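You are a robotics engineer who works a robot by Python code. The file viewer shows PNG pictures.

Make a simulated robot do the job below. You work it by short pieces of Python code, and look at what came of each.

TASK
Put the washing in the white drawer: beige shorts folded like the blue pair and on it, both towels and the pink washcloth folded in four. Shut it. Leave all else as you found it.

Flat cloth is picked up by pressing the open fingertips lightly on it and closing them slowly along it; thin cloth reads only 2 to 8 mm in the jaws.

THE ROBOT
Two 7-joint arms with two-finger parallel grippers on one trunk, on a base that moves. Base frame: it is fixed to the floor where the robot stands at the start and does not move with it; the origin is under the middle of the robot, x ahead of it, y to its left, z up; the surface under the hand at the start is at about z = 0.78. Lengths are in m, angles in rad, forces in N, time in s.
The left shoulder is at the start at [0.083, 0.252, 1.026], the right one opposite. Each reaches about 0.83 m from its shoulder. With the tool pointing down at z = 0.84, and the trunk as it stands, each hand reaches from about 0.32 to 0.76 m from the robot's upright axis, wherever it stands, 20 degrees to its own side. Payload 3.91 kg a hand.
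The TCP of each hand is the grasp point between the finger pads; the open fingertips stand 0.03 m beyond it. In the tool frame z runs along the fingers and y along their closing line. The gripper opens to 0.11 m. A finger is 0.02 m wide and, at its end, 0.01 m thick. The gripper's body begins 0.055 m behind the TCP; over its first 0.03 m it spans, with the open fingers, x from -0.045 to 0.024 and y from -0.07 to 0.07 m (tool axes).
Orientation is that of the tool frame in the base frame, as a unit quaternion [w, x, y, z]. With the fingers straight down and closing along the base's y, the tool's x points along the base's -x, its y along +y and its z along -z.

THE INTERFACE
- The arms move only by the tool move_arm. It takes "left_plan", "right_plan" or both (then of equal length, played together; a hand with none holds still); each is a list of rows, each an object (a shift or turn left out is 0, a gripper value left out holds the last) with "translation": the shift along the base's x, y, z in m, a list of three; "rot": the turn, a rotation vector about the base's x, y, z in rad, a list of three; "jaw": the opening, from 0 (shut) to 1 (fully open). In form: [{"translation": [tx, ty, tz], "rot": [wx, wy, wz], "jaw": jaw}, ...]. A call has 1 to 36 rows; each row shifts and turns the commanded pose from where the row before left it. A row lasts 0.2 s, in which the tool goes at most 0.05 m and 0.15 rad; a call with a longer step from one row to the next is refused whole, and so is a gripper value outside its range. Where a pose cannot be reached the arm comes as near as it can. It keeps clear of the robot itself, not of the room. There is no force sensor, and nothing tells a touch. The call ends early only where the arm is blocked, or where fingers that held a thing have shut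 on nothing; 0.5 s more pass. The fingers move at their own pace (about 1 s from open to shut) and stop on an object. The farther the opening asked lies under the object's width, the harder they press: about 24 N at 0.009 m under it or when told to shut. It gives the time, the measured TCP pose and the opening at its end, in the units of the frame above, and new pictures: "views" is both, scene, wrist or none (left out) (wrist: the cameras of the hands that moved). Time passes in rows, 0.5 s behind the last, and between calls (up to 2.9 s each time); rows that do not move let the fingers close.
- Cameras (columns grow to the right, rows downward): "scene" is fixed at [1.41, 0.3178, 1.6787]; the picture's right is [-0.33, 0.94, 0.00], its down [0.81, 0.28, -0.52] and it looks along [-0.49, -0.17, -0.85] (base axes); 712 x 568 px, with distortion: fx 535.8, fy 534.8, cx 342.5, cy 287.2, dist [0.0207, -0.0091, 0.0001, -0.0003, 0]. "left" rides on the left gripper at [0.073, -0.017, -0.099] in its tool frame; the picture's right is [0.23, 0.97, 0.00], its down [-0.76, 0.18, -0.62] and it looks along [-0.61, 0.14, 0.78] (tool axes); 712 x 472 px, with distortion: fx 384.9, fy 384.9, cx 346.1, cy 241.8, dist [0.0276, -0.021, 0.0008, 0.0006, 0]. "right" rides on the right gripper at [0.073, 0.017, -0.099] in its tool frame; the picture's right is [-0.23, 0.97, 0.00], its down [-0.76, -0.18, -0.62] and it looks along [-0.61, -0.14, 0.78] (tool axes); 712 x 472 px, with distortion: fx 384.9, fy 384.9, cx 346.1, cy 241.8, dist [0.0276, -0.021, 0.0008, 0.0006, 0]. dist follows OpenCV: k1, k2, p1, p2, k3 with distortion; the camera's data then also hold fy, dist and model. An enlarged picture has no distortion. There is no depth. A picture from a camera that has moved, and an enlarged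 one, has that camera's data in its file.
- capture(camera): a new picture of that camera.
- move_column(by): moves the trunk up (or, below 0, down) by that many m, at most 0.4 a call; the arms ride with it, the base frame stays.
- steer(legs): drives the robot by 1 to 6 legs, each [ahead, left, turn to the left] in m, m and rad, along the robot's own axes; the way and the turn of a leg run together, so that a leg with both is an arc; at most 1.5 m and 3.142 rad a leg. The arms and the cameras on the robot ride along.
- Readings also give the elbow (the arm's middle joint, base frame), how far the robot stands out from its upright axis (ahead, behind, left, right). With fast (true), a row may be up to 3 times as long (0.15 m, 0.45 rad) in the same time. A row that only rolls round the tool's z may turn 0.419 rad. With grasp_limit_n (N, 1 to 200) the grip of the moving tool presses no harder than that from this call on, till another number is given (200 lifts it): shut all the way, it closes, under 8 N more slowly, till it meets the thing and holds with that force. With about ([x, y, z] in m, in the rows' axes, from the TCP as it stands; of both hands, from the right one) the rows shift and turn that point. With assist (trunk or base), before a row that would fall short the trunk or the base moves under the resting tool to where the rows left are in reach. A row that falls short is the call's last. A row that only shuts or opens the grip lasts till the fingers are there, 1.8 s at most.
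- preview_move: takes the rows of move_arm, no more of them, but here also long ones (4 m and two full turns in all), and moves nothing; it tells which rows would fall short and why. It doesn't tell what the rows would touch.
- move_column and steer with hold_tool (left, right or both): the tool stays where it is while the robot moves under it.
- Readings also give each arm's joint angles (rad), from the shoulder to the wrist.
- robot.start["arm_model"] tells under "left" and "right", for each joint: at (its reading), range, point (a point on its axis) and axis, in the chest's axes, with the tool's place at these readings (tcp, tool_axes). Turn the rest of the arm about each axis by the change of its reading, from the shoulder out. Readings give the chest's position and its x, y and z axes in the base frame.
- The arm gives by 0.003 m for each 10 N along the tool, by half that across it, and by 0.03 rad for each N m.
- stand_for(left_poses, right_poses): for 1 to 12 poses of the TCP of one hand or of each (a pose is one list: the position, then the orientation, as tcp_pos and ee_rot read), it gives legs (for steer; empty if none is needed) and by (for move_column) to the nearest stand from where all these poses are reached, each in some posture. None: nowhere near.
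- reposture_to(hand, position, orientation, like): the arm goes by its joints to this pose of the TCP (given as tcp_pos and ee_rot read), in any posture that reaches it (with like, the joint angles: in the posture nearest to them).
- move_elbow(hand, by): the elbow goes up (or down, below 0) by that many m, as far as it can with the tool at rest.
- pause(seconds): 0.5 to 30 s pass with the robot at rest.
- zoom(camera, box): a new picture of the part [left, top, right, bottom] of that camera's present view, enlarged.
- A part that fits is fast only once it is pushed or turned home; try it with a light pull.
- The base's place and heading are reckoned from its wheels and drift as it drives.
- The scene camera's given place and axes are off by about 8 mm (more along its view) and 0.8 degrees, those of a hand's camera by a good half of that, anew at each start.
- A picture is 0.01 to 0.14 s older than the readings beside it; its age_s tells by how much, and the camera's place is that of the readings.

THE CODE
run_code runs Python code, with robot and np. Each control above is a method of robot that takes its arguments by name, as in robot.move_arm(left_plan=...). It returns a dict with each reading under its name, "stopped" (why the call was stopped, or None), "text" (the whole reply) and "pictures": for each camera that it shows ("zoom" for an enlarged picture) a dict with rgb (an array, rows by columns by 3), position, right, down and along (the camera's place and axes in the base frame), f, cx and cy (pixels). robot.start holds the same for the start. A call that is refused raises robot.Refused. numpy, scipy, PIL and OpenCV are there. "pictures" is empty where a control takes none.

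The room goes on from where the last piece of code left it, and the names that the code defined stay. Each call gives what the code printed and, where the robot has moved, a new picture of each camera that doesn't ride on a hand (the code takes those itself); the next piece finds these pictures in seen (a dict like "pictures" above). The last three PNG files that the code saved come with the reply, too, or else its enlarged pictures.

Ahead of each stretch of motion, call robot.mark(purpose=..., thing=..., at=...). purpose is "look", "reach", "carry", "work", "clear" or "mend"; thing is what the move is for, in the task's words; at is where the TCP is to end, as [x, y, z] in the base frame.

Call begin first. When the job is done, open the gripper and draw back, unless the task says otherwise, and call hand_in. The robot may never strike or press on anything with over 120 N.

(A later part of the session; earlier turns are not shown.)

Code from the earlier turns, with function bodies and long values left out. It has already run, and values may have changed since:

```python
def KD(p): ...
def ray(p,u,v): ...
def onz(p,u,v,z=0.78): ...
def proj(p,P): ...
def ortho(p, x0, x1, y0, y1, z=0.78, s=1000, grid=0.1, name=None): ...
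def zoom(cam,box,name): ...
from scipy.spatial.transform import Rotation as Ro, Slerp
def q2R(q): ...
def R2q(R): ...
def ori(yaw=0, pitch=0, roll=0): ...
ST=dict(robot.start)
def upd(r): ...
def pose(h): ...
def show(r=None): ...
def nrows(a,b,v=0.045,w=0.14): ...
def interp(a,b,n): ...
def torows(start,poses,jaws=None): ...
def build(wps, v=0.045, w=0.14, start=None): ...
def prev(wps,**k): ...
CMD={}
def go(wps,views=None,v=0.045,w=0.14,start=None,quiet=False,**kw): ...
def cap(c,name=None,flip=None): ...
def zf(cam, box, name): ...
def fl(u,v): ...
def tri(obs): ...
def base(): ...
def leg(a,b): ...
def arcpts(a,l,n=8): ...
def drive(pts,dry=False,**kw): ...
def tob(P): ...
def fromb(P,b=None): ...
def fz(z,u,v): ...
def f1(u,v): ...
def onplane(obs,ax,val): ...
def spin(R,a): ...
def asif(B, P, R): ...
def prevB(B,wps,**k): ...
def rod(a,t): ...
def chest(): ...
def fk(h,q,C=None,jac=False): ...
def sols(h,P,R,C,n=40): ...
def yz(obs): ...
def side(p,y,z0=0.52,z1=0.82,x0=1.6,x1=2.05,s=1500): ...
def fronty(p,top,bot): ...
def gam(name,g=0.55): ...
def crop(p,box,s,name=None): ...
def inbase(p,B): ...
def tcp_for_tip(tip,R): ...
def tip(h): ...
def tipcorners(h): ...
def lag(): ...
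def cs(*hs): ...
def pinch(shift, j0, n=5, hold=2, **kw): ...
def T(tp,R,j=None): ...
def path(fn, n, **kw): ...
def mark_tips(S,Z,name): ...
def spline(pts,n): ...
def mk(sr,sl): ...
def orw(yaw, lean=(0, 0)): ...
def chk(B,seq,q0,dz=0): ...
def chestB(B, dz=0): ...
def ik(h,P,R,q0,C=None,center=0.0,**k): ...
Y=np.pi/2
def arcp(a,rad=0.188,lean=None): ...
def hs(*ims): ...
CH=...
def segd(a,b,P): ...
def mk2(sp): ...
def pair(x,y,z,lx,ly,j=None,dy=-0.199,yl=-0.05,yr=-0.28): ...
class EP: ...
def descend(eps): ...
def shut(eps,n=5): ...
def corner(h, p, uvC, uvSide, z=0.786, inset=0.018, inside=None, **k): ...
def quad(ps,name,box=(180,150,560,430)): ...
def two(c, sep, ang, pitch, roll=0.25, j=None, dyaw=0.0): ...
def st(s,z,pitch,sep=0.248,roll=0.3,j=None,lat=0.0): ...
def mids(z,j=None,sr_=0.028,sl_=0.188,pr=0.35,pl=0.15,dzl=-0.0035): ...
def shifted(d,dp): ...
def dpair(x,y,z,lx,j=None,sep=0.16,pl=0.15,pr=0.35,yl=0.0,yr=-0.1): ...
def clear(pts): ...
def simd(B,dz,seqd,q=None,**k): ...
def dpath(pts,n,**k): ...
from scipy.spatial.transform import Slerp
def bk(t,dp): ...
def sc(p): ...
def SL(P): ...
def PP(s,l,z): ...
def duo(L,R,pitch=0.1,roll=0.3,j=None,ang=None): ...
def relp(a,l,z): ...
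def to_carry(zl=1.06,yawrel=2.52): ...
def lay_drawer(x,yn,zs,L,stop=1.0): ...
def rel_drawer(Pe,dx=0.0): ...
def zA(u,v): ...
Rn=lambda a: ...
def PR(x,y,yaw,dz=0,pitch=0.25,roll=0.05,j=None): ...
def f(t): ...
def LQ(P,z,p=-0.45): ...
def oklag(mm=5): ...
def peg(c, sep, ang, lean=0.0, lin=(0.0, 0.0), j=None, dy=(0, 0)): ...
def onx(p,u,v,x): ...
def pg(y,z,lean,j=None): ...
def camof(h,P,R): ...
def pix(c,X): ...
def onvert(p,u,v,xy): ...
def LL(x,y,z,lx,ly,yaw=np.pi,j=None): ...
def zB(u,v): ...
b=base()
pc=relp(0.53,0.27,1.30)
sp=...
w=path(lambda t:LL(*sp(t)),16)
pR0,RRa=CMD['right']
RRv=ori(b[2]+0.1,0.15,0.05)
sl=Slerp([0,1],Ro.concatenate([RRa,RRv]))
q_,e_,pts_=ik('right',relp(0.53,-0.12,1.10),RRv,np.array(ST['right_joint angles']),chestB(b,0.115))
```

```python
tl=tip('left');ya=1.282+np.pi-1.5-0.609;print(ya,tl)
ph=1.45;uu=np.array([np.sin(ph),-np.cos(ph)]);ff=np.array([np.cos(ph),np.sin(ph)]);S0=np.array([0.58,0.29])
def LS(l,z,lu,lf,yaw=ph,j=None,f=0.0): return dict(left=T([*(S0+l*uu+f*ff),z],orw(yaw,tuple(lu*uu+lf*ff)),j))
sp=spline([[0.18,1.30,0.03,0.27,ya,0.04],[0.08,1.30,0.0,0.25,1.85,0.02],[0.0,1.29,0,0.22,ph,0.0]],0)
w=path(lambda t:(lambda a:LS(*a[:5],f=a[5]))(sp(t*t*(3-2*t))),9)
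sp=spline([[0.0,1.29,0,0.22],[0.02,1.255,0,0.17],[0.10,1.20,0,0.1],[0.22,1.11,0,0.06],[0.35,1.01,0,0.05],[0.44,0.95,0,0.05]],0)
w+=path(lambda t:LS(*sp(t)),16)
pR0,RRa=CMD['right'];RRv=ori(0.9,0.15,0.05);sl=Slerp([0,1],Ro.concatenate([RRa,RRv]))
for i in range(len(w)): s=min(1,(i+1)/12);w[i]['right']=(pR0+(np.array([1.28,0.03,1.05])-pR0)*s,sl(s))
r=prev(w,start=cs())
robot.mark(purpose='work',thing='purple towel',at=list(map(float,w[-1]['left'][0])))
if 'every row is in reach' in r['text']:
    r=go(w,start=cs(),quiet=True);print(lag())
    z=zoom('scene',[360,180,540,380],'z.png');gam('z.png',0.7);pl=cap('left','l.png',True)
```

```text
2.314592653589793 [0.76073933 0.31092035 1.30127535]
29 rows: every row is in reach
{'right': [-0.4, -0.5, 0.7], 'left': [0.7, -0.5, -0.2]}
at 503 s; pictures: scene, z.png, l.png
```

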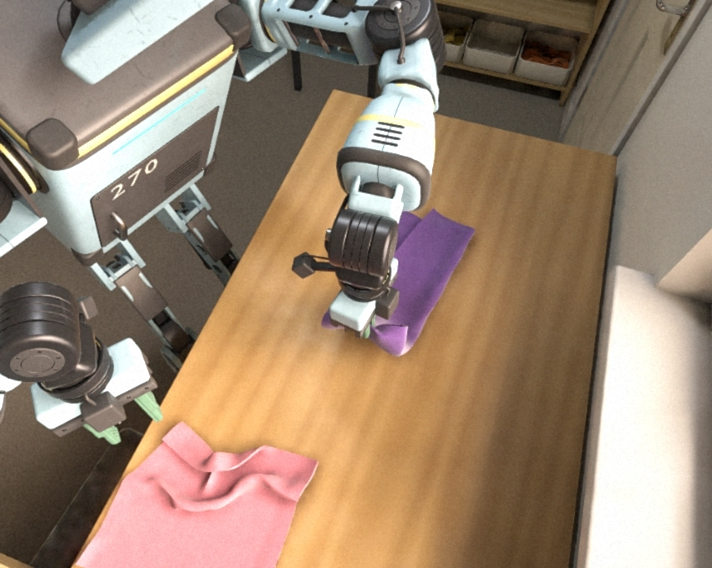

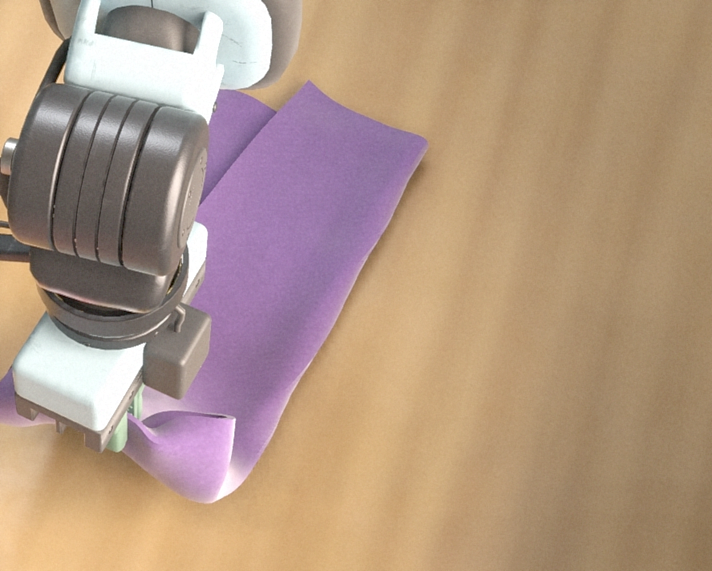

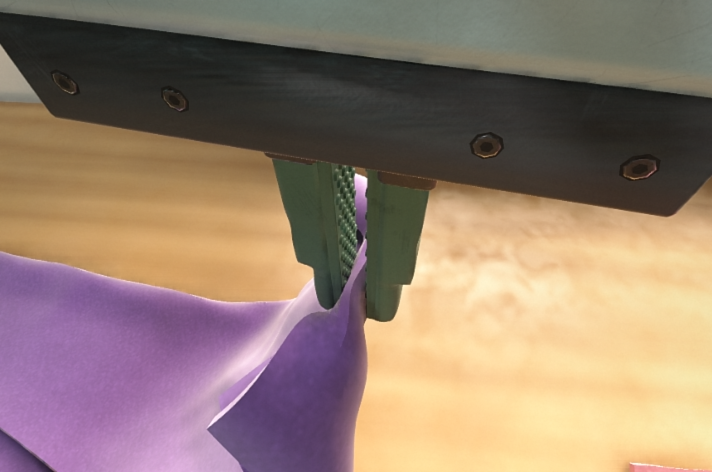

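```python
sp=spline([[0.44,0.95,0,0.05],[0.475,0.89,0.08,0.08],[0.51,0.83,0.15,0.1],[0.53,0.795,0.18,0.1]],0)
w=path(lambda t:LS(*sp(t)),7)
w+=[LS(0.538,0.7935,0.2,0.1,j=0.2),LS(0.552,0.793,0.25,0.1,j=0.28),LS(0.57,0.793,0.32,0.1),LS(0.59,0.794,0.4,0.1),LS(0.605,0.80,0.45,0.1),LS(0.59,0.85,0.4,0.1,j=0.38)]
w2=[LS(0.42,0.91,0.2,0.1),LS(0.2,0.91,0.05,0.1,f=-0.02),LS(0.06,0.875,0,0.1,f=-0.03)]
r=prev(w+w2,start=cs('left'))
if 'every row is in reach' in r['text']:
    r=go(w,start=cs('left'),quiet=True);print(lag())
    robot.mark(purpose='mend',thing='purple towel',at=[0.65,0.26,0.82])
    r=go(w2,start=cs('left'),quiet=True);print(lag())
    z=zoom('scene',[290,170,550,460],'z.png');gam('z.png',0.7);pl=cap('left','l.png',True)
```

```text
27 rows: every row is in reach
{'right': [-0.3, -0.7, 0.4], 'left': [-0.6, -0.3, 0.2]}
{'right': [-0.4, -0.7, 0.5], 'left': [-0.7, -0.6, -0.1]}
at 509 s; pictures: scene, z.png, l.png
```

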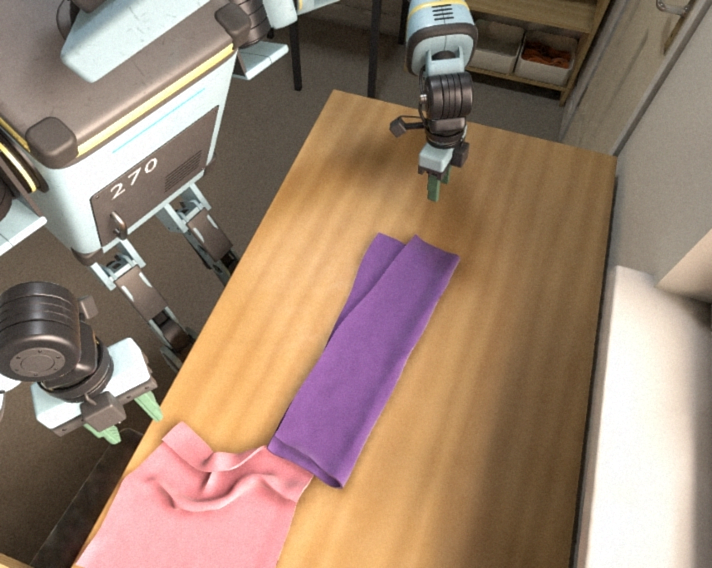

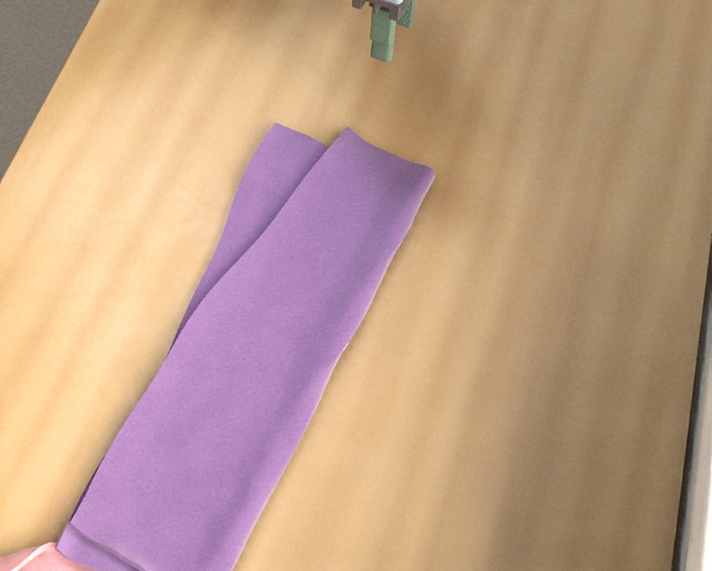

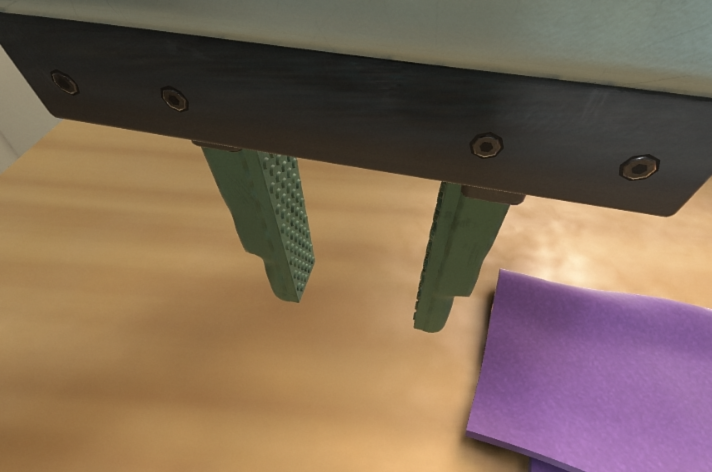

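```python
z1=zoom('scene',[250,415,370,505],'z.png');gam('z.png',0.6)
z2=zoom('scene',[360,220,470,300],'z2.png');gam('z2.png',0.6)
a=onz(pl,*fl(467,432),0.79);b_=onz(z,348,128,0.79);off=np.array([*(a-b_)[:2],0]);print(a,off);zs=sc(z)
for n_,uv,z_ in [('top corner',(348,128),0.79),('low corner',(275,123),0.785),('low edge',(328,145),0.785),('fold',(435,170),0.793),('cross',(175,340),0.787),('fold mid',(335,365),0.793)]: print(n_,onz(zs,*uv,z_).round(3))
print(onz(pl,*fl(500,270),0.793),onz(pl,*fl(533,462),0.785))
```

```text
[0.690368   0.23108071 0.79      ] [-0.03848107 -0.00747861  0.        ]
top corner [0.69  0.231 0.79 ]
low corner [0.706 0.156 0.785]
low edge [0.715 0.217 0.785]
fold [0.715 0.329 0.793]
cross [0.979 0.144 0.787]
fold mid [0.957 0.292 0.793]
[0.71925405 0.33387492 0.793     ] [0.72239291 0.22294825 0.785     ]
at 509 s; pictures: z.png, z2.png
```

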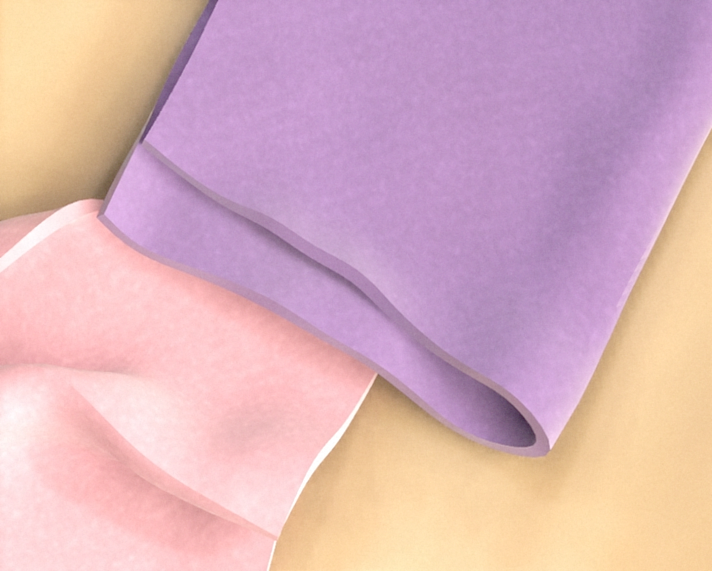

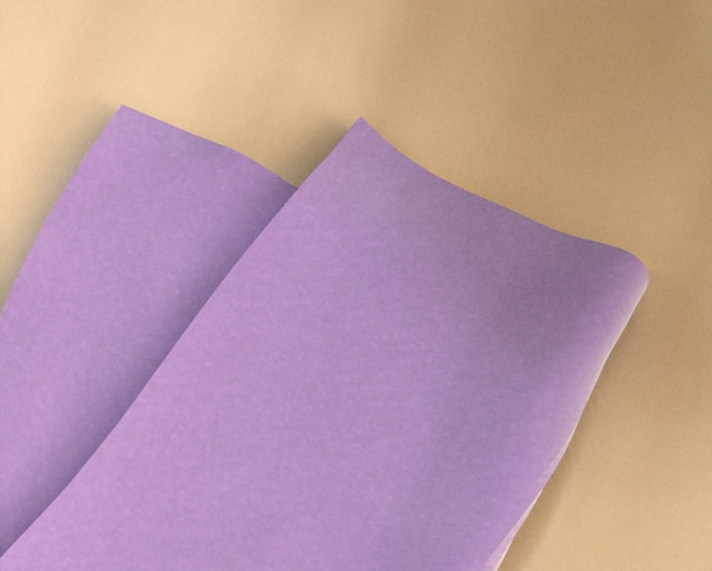

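```python
e=corner('left',pl,(467,432),(485,350),z=0.789,inset=0.015,inside=[1,0],g=0.023,pitch=0.1)
robot.mark(purpose='mend',thing='purple towel',at=list(map(float,e.down()[0])))
go([dict(left=e.hover(0.035))],start=cs('left'),quiet=True)
pl0=cap('left');zf('left',[250,250,500,440],'z.png');gam('z.png',0.7)
print(fl(*proj(pl0,np.array([[*e.E,0.787]]))[0]))
```

```text
left corner [0.6906 0.2314] edge dir 73
(np.float64(340.52613267744886), np.float64(316.5600110300827))
at 510 s; pictures: scene, z.png
```

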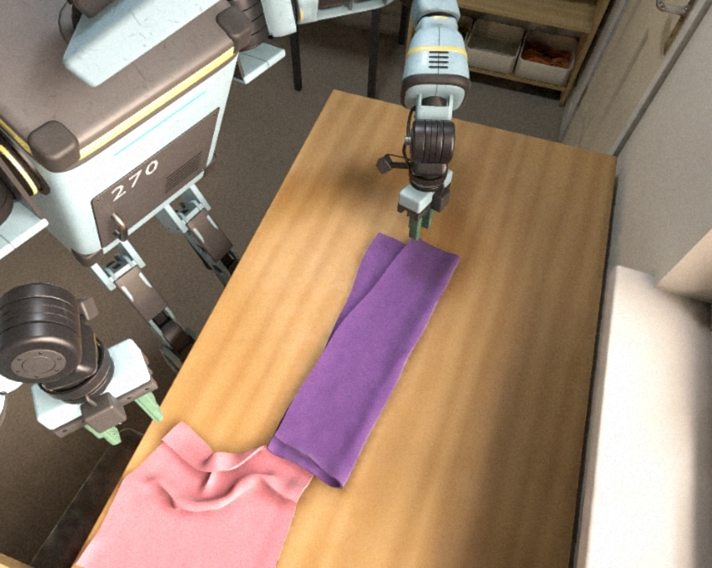

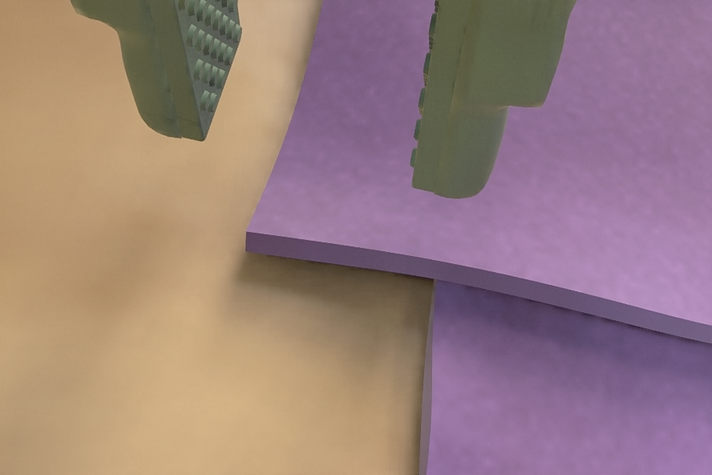

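```python
descend([e]);print(lag())
if oklag():
    shut([e],5);t0=tip('left');print(t0)
    go([dict(left=T(t0+[0,0,0.014],ori(e.yaw,0.1,-0.2)))],start=cs('left'),quiet=True);print(ST['left_width'])
pl=cap('left','l.png',True)
```

```text
{'right': [-0.3, -1.0, 0.4], 'left': [-0.2, -0.7, 2.2]}
{'left': 0.0062} {'right': [-0.3, -0.8, 0.6], 'left': [-0.9, -0.5, 2.1]}
[0.71182172 0.23994354 0.7855414 ]
0.0026
at 513 s; pictures: scene, l.png
```

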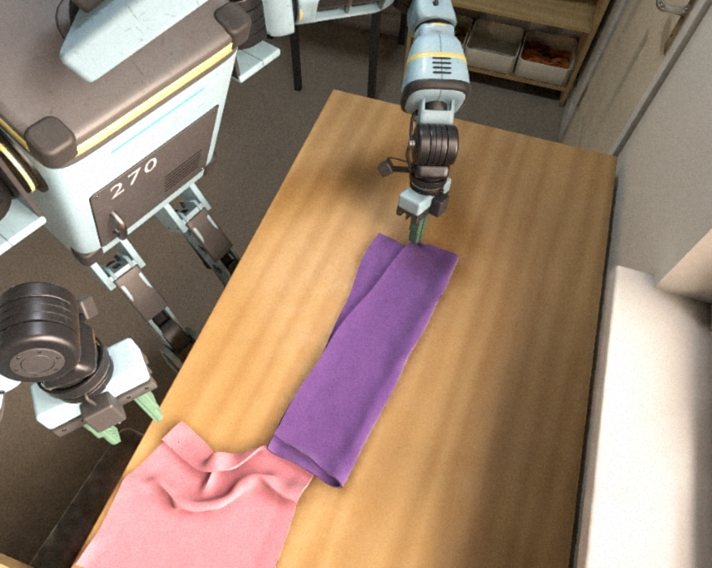

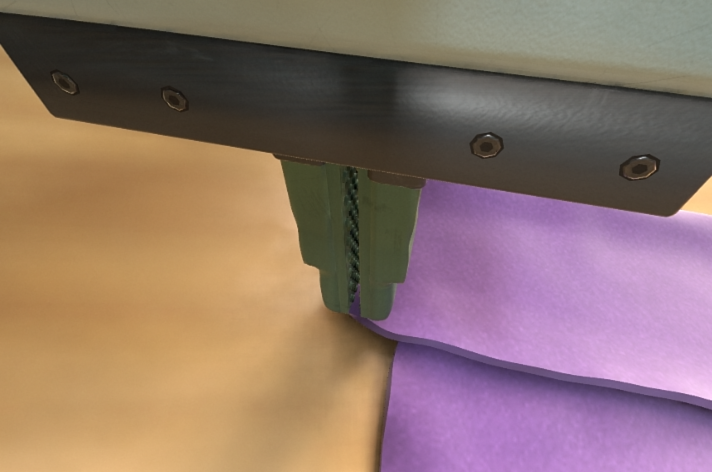

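```python
y0=e.yaw
w=[dict(left=T([0.712,0.222,0.812],ori(y0+0.06,0.1,-0.2)),v=0.02),dict(left=T([0.711,0.19,0.812],ori(y0+0.17,0.1,-0.2)),v=0.02),dict(left=T([0.711,0.166,0.80],ori(y0+0.25,0.1,-0.2)),v=0.02)]
go(w,start=cs('left'),quiet=True);print(ST['left_width'])
pl=cap('left','l.png',True);z=zoom('scene',[260,200,530,500],'z.png');gam('z.png',0.7)
```

```text
0.0024
at 515 s; pictures: scene, l.png, z.png
```

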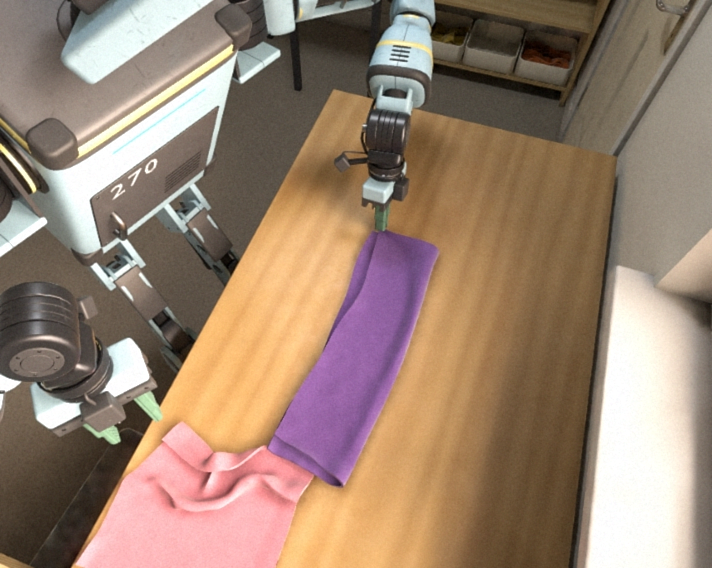

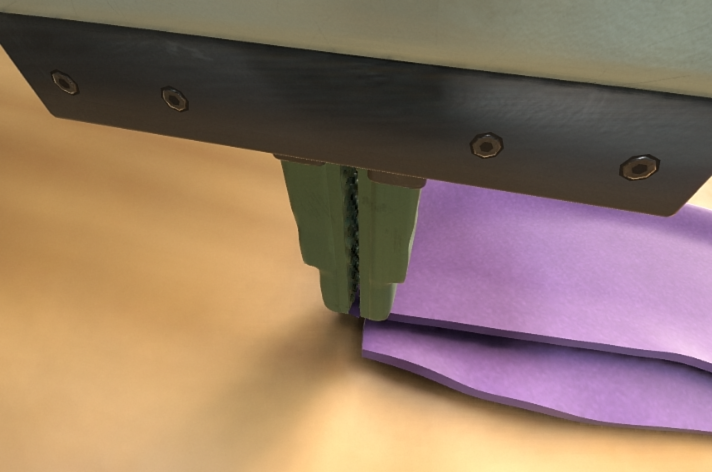

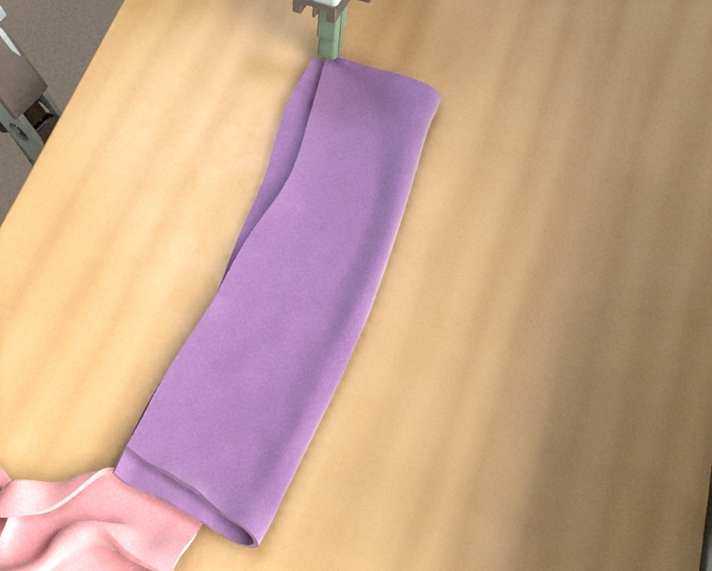

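```python
lc=onz(pl,*fl(362,350),0.787);print(lc)
yy=lc[1]+0.008
w=[dict(left=T([0.712,yy,0.796],ori(y0+0.25,0.1,-0.2)),v=0.012),dict(left=T([0.712,yy,0.79],ori(y0+0.25,0.1,-0.2))),dict(left=T([0.707,yy,0.79],ori(y0+0.25,0.1,-0.15),0.18)),dict(left=T([0.697,yy,0.792],ori(y0+0.25,0.1,-0.1))),dict(left=T([0.686,yy,0.80],ori(y0+0.25,0.1,-0.05))),dict(left=T([0.69,yy+0.015,0.835],ori(y0+0.25,0.08,-0.05),0.5)),dict(left=T([0.715,0.205,0.845],ori(y0+0.25,0.05,-0.08)))]
go(w,start=cs('left'),quiet=True);print(ST['left_width'])
pl=cap('left','l.png',True);z=zoom('scene',[260,200,530,500],'z.png');gam('z.png',0.7);zs=sc(z)
```

```text
[0.71492258 0.14504968 0.787     ]
0.0544
at 517 s; pictures: scene, l.png, z.png
```

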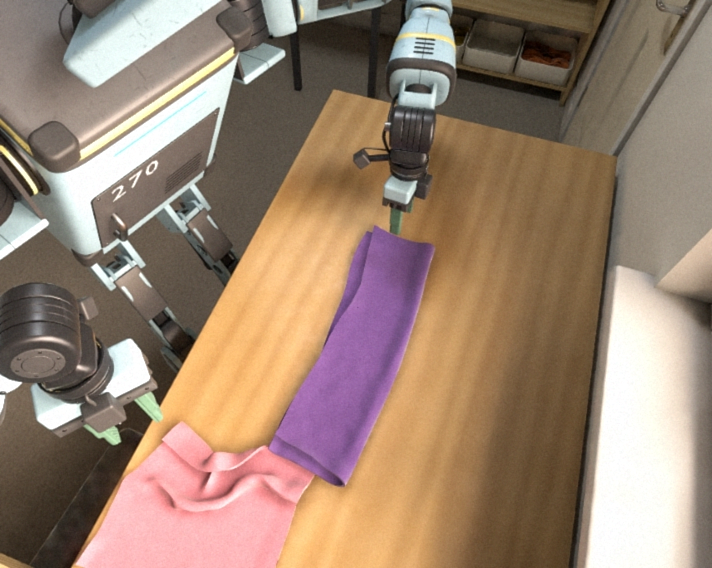

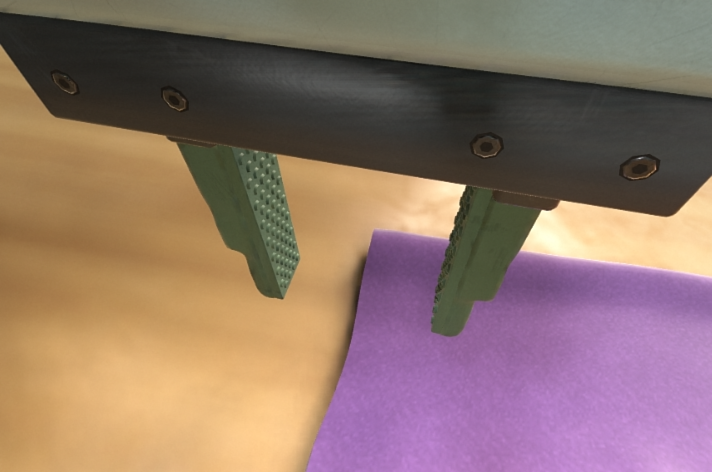

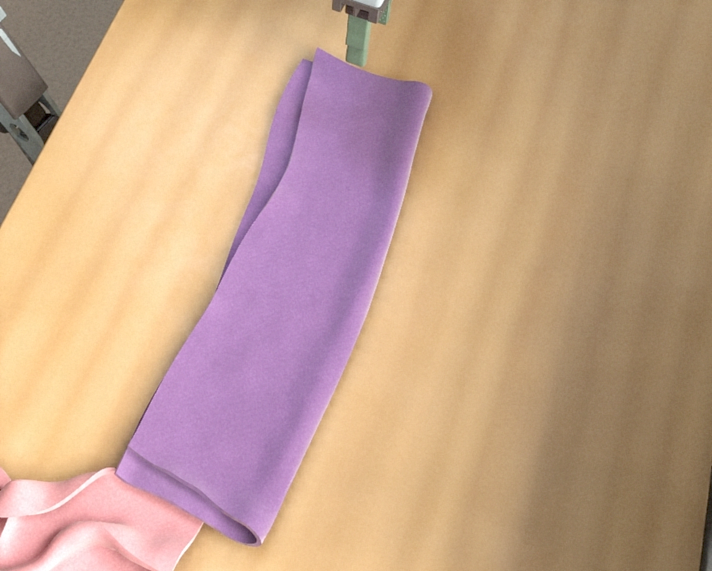

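```python
fc=onz(pl,*fl(375,231),0.793);m1=onz(pl,*fl(345,360),0.79);m2=onz(pl,*fl(308,468),0.79);print(fc,m1,m2,onz(zs,302,60,0.785),onz(zs,317,48,0.79),onz(zs,432,87,0.793))
e=EP('left',[np.interp(0.212,[m2[1],m1[1],fc[1]],[m2[0],m1[0],fc[0]]),0.212],-0.03,g=0.052,t=0.0055,out=0.009,pitch=0.05,wend=0.010);print(e.E)
robot.mark(purpose='reach',thing='purple towel',at=list(map(float,e.down()[0])))
go([dict(left=e.hover(0.03))],start=cs('left'),quiet=True)
descend([e]);print(lag())
pl0=cap('left')
if oklag(): shut([e],6)
pl=cap('left');quad([pl0,pl],'q.png',(150,150,600,472))
```

```text
[0.71257109 0.27714314 0.793     ] [0.7116796  0.19597839 0.79      ] [0.70657652 0.14972278 0.79      ] [0.71193463 0.13153317 0.785     ] [0.69448762 0.14296089 0.79      ] [0.70607287 0.27517927 0.793     ]
[0.71185558 0.212     ]
{'right': [-0.3, -0.8, 0.6], 'left': [-0.2, -0.0, 2.0]}
{'left': 0.0084} {'right': [-0.3, -0.8, 0.5], 'left': [-0.7, -0.8, 1.9]}
at 521 s; pictures: scene, q.png
```

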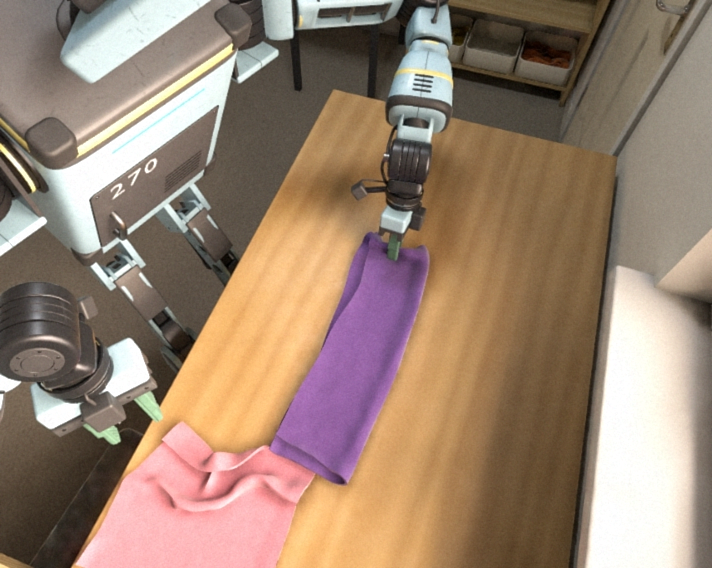

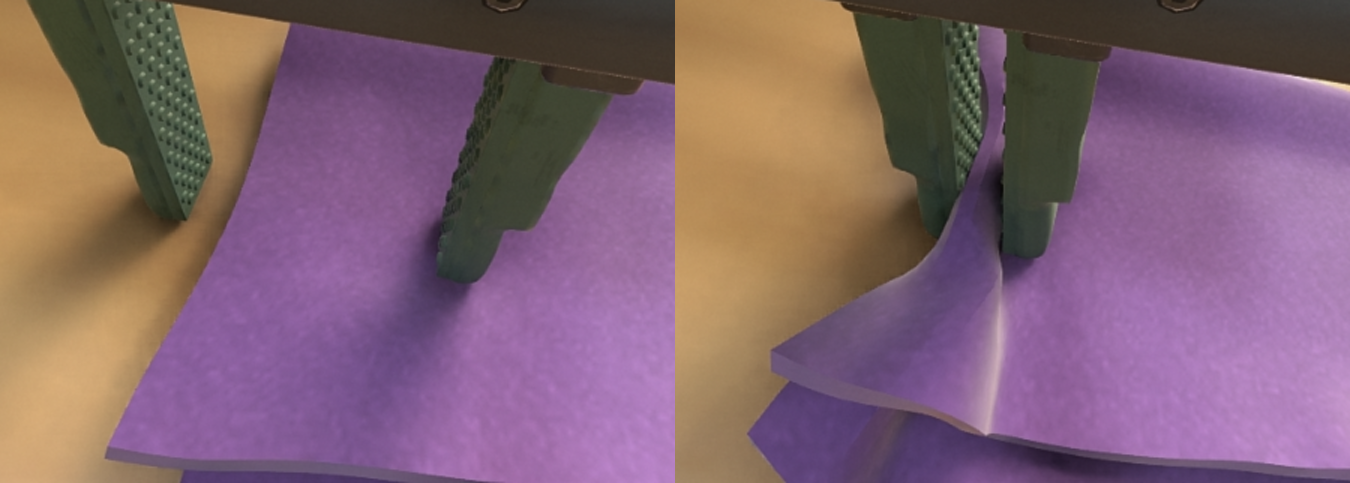

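```python
t0=tip('left');print(t0);yv=e.yaw
def LV(x,y,z,lx,ly=0.05,j=None,yaw=None): return dict(left=T([x,y,z],orw(yv if yaw is None else yaw,(lx,ly)),j))
sp=spline([[t0[0],t0[1],0.79,0.4],[0.72,0.215,0.803,0.35],[0.65,0.222,0.812,0.3],[0.615,0.226,0.835,0.25],[0.635,0.225,0.89,0.15]],0)
w=path(lambda t:LV(*sp(t)),10)
robot.mark(purpose='work',thing='purple towel',at=[1.0,0.19,0.83])
go(w,start=cs('left'),quiet=True);print(ST['left_width'])
pl=cap('left','l.png',True);z=zoom('scene',[260,160,530,460],'z.png');gam('z.png',0.7);zs=sc(z)
```

```text
[0.75842933 0.20971723 0.78671187]
0.0076
at 524 s; pictures: scene, l.png, z.png
```

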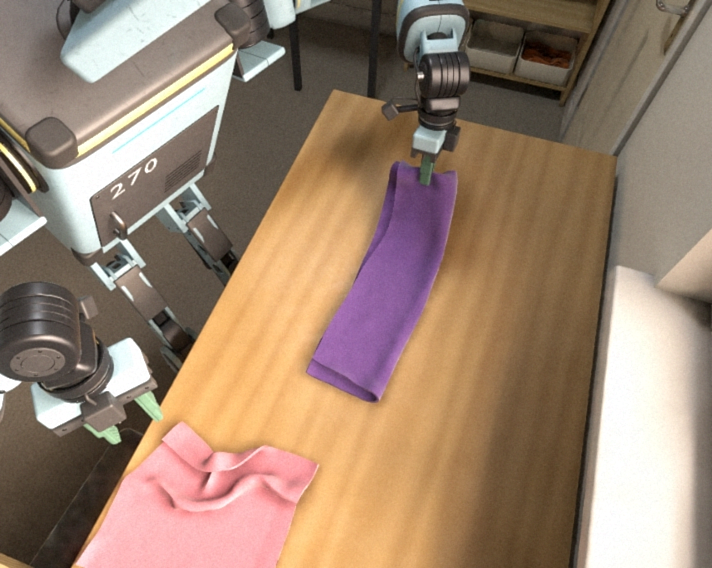

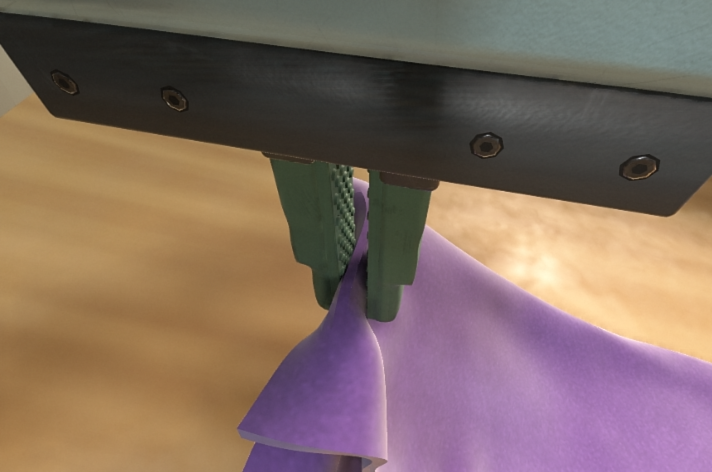

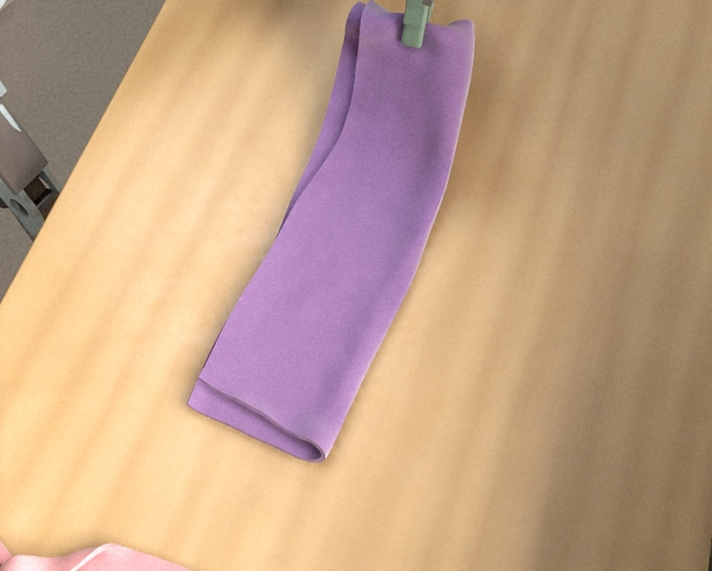

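```python
c1=onz(zs,187,403,0.785);c2=onz(zs,328,460,0.793);c3=onz(zs,275,242,0.787);c4=onz(zs,415,270,0.793);print(c1,c2,c3,c4)
Em=(c1+c2)[:2]/2;ax=Em-(c3+c4)[:2]/2;ax/=np.linalg.norm(ax);print(Em,ax)
def AX(s): return Em-s*ax
ye=np.arctan2(ax[1],ax[0])+Y
pts=[[0.635,0.225,0.89,0.15,yv],[*AX(0.34),0.935,0.05,yv-0.03],[*AX(0.25),0.955,-0.05,yv-0.08],[*AX(0.16),0.935,-0.15,ye+0.02],[*AX(0.095),0.89,-0.25,ye],[*AX(0.06),0.84,-0.3,ye]]
sp=spline(pts,0)
w=path(lambda t:(lambda a:LV(*a[:4],yaw=a[4]))(sp(t)),13)
r=prev(w,start=cs('left'))
if 'every row is in reach' in r['text']:
    go(w,start=cs('left'),quiet=True);print(ST['left_width'],lag())
pl=cap('left','l.png',True);z=zoom('scene',[270,250,470,450],'z.png');gam('z.png',0.7);zs=sc(z)
```

```text
[1.04521882 0.1268056  0.785     ] [1.05708865 0.26820735 0.793     ] [0.85182662 0.14787691 0.787     ] [0.83989151 0.29175018 0.793     ]
[1.05115374 0.19750648] [ 0.9941484  -0.10802295]
13 rows: every row is in reach
0.0072 {'right': [-0.4, -0.6, 0.7], 'left': [-0.9, -0.7, 0.6]}
at 527 s; pictures: scene, l.png, z.png
```

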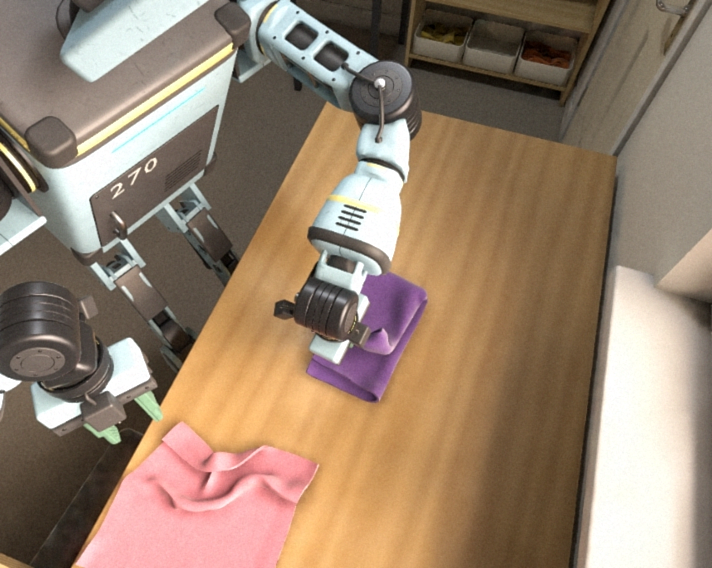

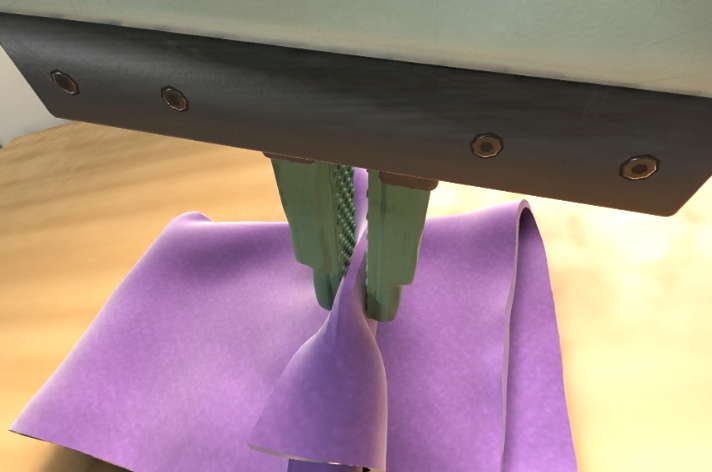

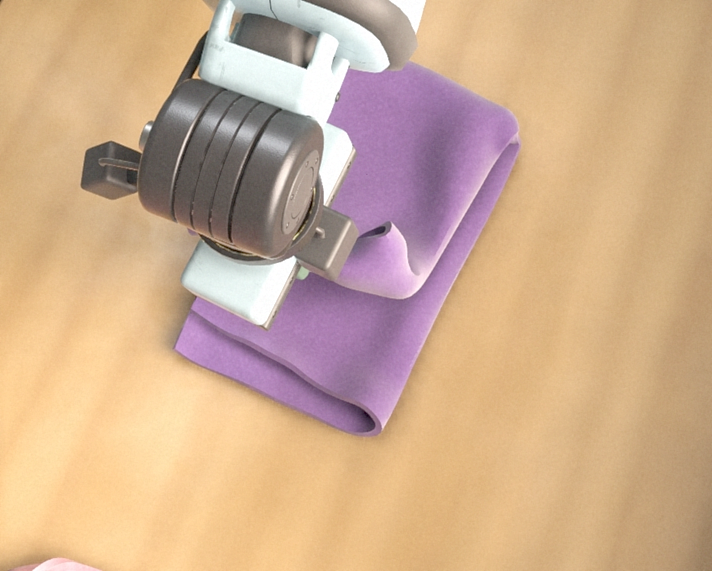

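```python
for uv,z_ in [((528,203),0.793),((556,300),0.785),((577,470),0.785),((506,400),0.79),((12,430),0.80),((185,215),0.80)]: print(onz(pl,*fl(*uv),z_).round(3))
Eb=onz(pl,*fl(565,370),0.785)[:2];nn=np.array([-ax[1],ax[0]])
fe=onz(pl,*fl(528,203),0.793)[:2]
Ec=Eb+nn*((fe-Eb)@nn-0.066);print(Eb,Ec)
e4=EP('left',Ec,ye+Y,g=0.058,t=0.011,out=0.009,pitch=0.05,wend=0.012,press=0.001);print(e4.yaw,ye)
w=[dict(left=e4.at(0.010,0.02),v=0.015),dict(left=e4.at(0.010,0.0),v=0.01)]+[dict(left=e4.at(x,0.0,x/0.11)) for x in (0.022,0.034,0.046,0.058,0.067)]
r=prev(w,start=cs('left'))
if 'every row is in reach' in r['text']:
    go(w,start=cs('left'),quiet=True);print(ST['left_width'],lag())
pl=cap('left','l.png',True);z=zoom('scene',[270,250,470,450],'z.png');gam('z.png',0.7);zs=sc(z)
```

```text
[1.06  0.284 0.793]
[1.064 0.227 0.785]
[1.059 0.158 0.785]
[1.038 0.179 0.79 ]
[0.794 0.153 0.8  ]
[0.824 0.303 0.8  ]
[1.06167892 0.19377328] [1.0641927  0.21690781]
1.4625621828105029 1.4625621828105029
11 rows: every row is in reach
0.0658 {'right': [-0.9, -1.5, 1.0], 'left': [-1.1, 0.6, 5.5]}
at 529 s; pictures: scene, l.png, z.png
```

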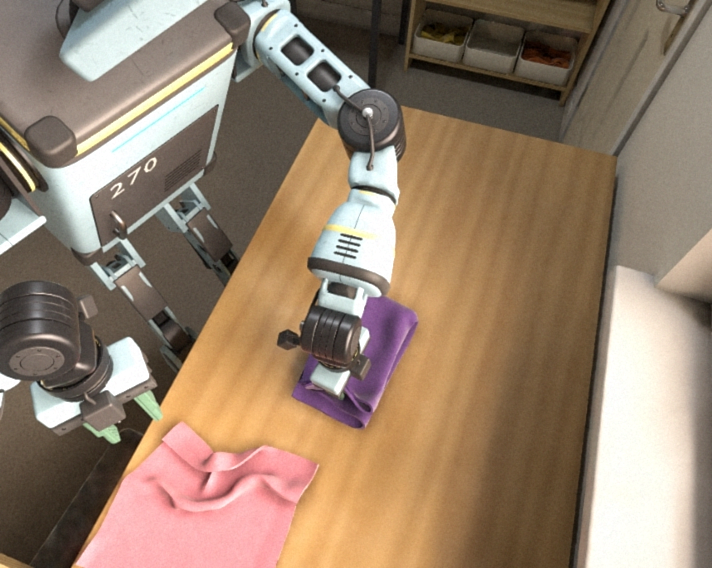

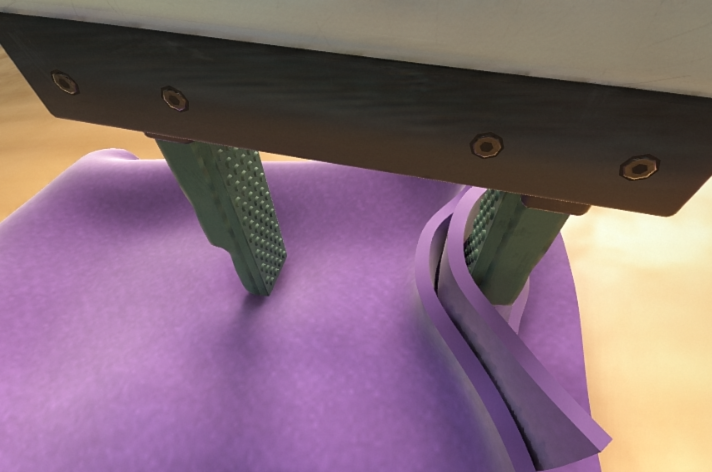

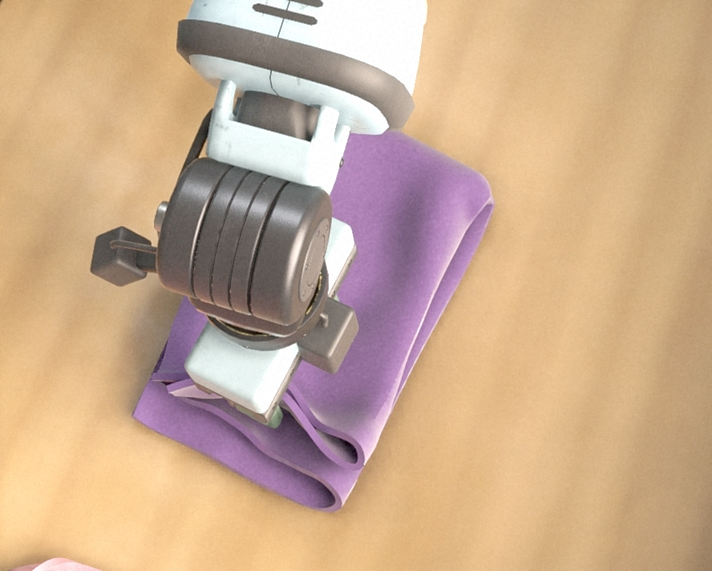

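```python
for uv,z_ in [((575,290),0.785),((590,420),0.785),((528,290),0.79)]: print(onz(pl,*fl(*uv),z_).round(3))
Eb=onz(pl,*fl(582,340),0.785)[:2]
Ec2=Ec+ax*((Eb-Ec)@ax);print(Ec2)
e4b=EP('left',Ec2,ye+Y,g=0.068,t=0.011,out=0.009,pitch=0.05,wend=0.014,press=0.0015)
w=[dict(left=e4.at(0.067,0.018),v=0.02),dict(left=e4b.hover(0.028),v=0.02)]
r=prev(w,start=cs('left'))
if 'every row is in reach' in r['text']:
    go(w,start=cs('left'),quiet=True);print(ST['left_width'],lag())
pl=cap('left','l.png',True);z=zoom('scene',[270,280,450,460],'z.png');gam('z.png',0.7);zs=sc(z)
```

```text
[1.115 0.226 0.785]
[1.109 0.18  0.785]
[1.098 0.221 0.79 ]
[1.11358129 0.21154131]
4 rows: every row is in reach
0.077 {'right': [-0.2, -0.8, 0.9], 'left': [-0.7, -0.7, 0.9]}
at 531 s; pictures: scene, l.png, z.png
```

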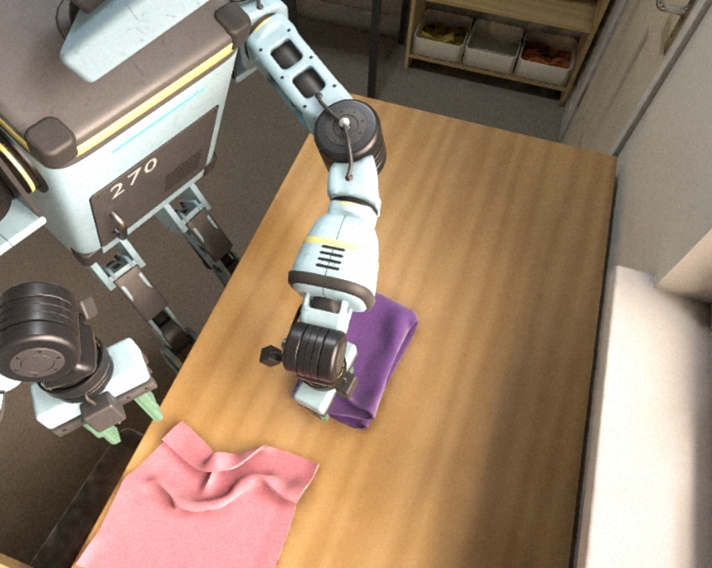

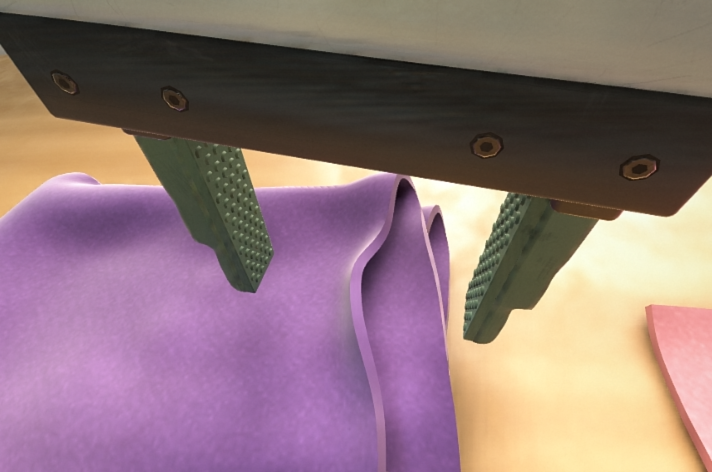

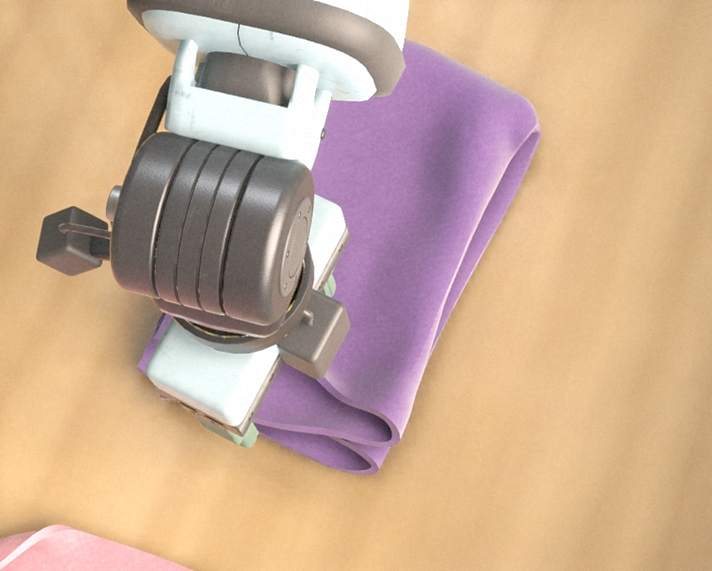

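```python
robot.mark(purpose='reach',thing='purple towel',at=list(map(float,e4b.down()[0])))
descend([e4b]);print(lag())
pl0=cap('left')
if oklag(): shut([e4b],7)
pl=cap('left');quad([pl0,pl],'q.png',(150,150,600,472));z=zoom('scene',[270,280,450,460],'z.png');gam('z.png',0.7)
```

```text
{'right': [-0.3, -1.0, 0.9], 'left': [-0.9, -0.4, 2.2]}
{'left': 0.0212} {'right': [-0.5, -1.1, 0.8], 'left': [4.2, -1.6, 2.2]}
at 534 s; pictures: scene, q.png, z.png
```

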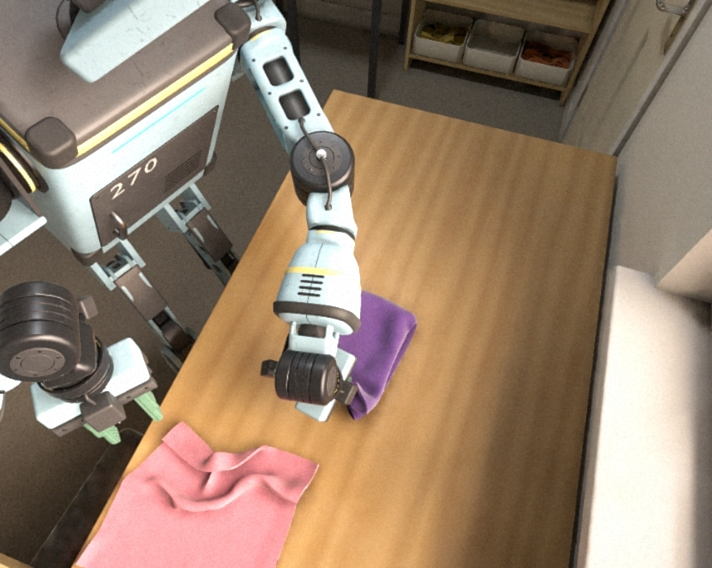

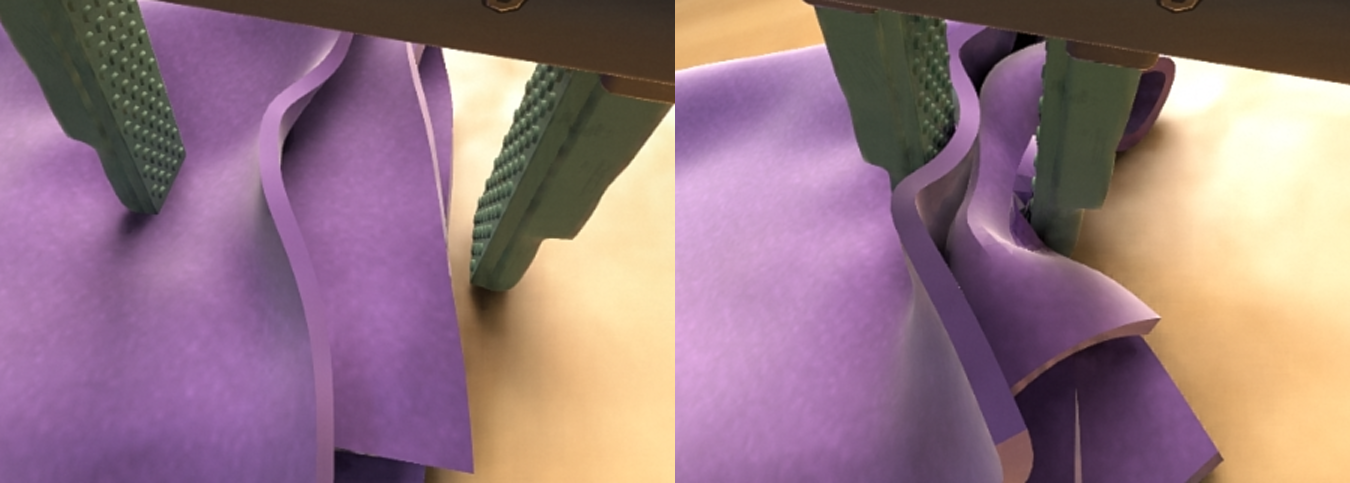

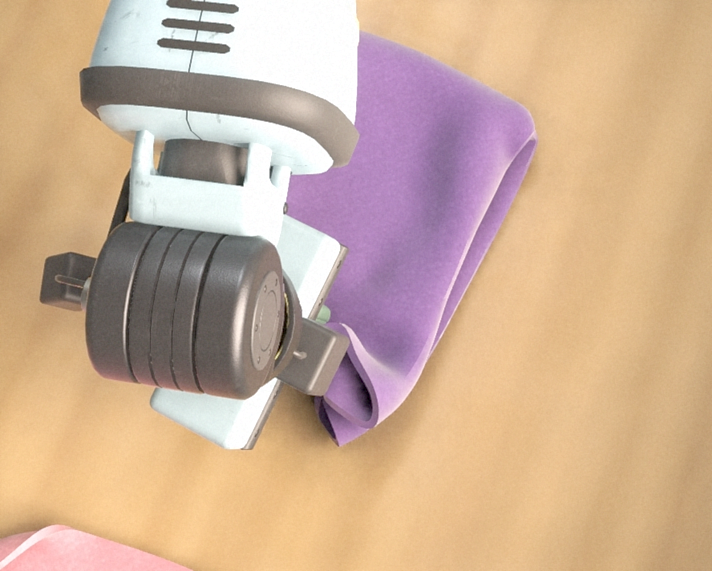

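```python
t0=tip('left');y0=e4b.yaw;b=base();y1=b[2]+2.53;pc=relp(0.53,0.26,1.06);a3=np.array([*ax,0])
def P_(s,z): return [*(t0[:2]-s*ax),z]
sp=spline([[*P_(0,0.793),0.45,y0],[*P_(0.02,0.85),0.4,y0],[*P_(0.06,0.91),0.25,y0],[*P_(0.115,0.97),0.1,y0],[*P_(0.17,1.02),0,y0+0.15],[*P_(0.22,1.055),0,y0+0.7],[*((np.array(P_(0.22,1.06))+pc)/2),0,(y0+0.7+y1)/2],[*pc,0,y1]],0)
ts=np.r_[np.linspace(0,4/7,10)[1:],np.linspace(4/7,5/7,5)[1:],np.linspace(5/7,1,13)[1:]]
pR0,RRa=CMD['right'];RRv=ori(b[2]+0.57,-0.18,0.43);pRv=relp(0.587,-0.054,1.06);sl=Slerp([0,1],Ro.concatenate([RRa,RRv]))
w=[]
for i,t in enumerate(ts):
    a=sp(t);s=np.clip((i-11)/12,0,1);s=s*s*(3-2*s)
    w.append(dict(left=T(a[:3],orw(a[4],tuple(-a[3]*ax))),right=(pR0+(pRv-pR0)*s,sl(s)),v=0.0499,w=0.149))
r=prev(w,start=cs())
robot.mark(purpose='carry',thing='purple towel',at=[1.645,-0.34,0.64])
if 'every row is in reach' in r['text']:
    r=go(w[:10],start=cs(),quiet=True);print(lag(),ST['left_width'])
    z=zoom('scene',[330,130,510,340],'z.png');gam('z.png',0.7);pl=cap('left','l.png',True)
```

```text
27 rows: every row is in reach
{'right': [-0.2, -0.9, 0.7], 'left': [2.9, -0.7, 0.6]} 0.0198
at 538 s; pictures: scene, z.png, l.png
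```

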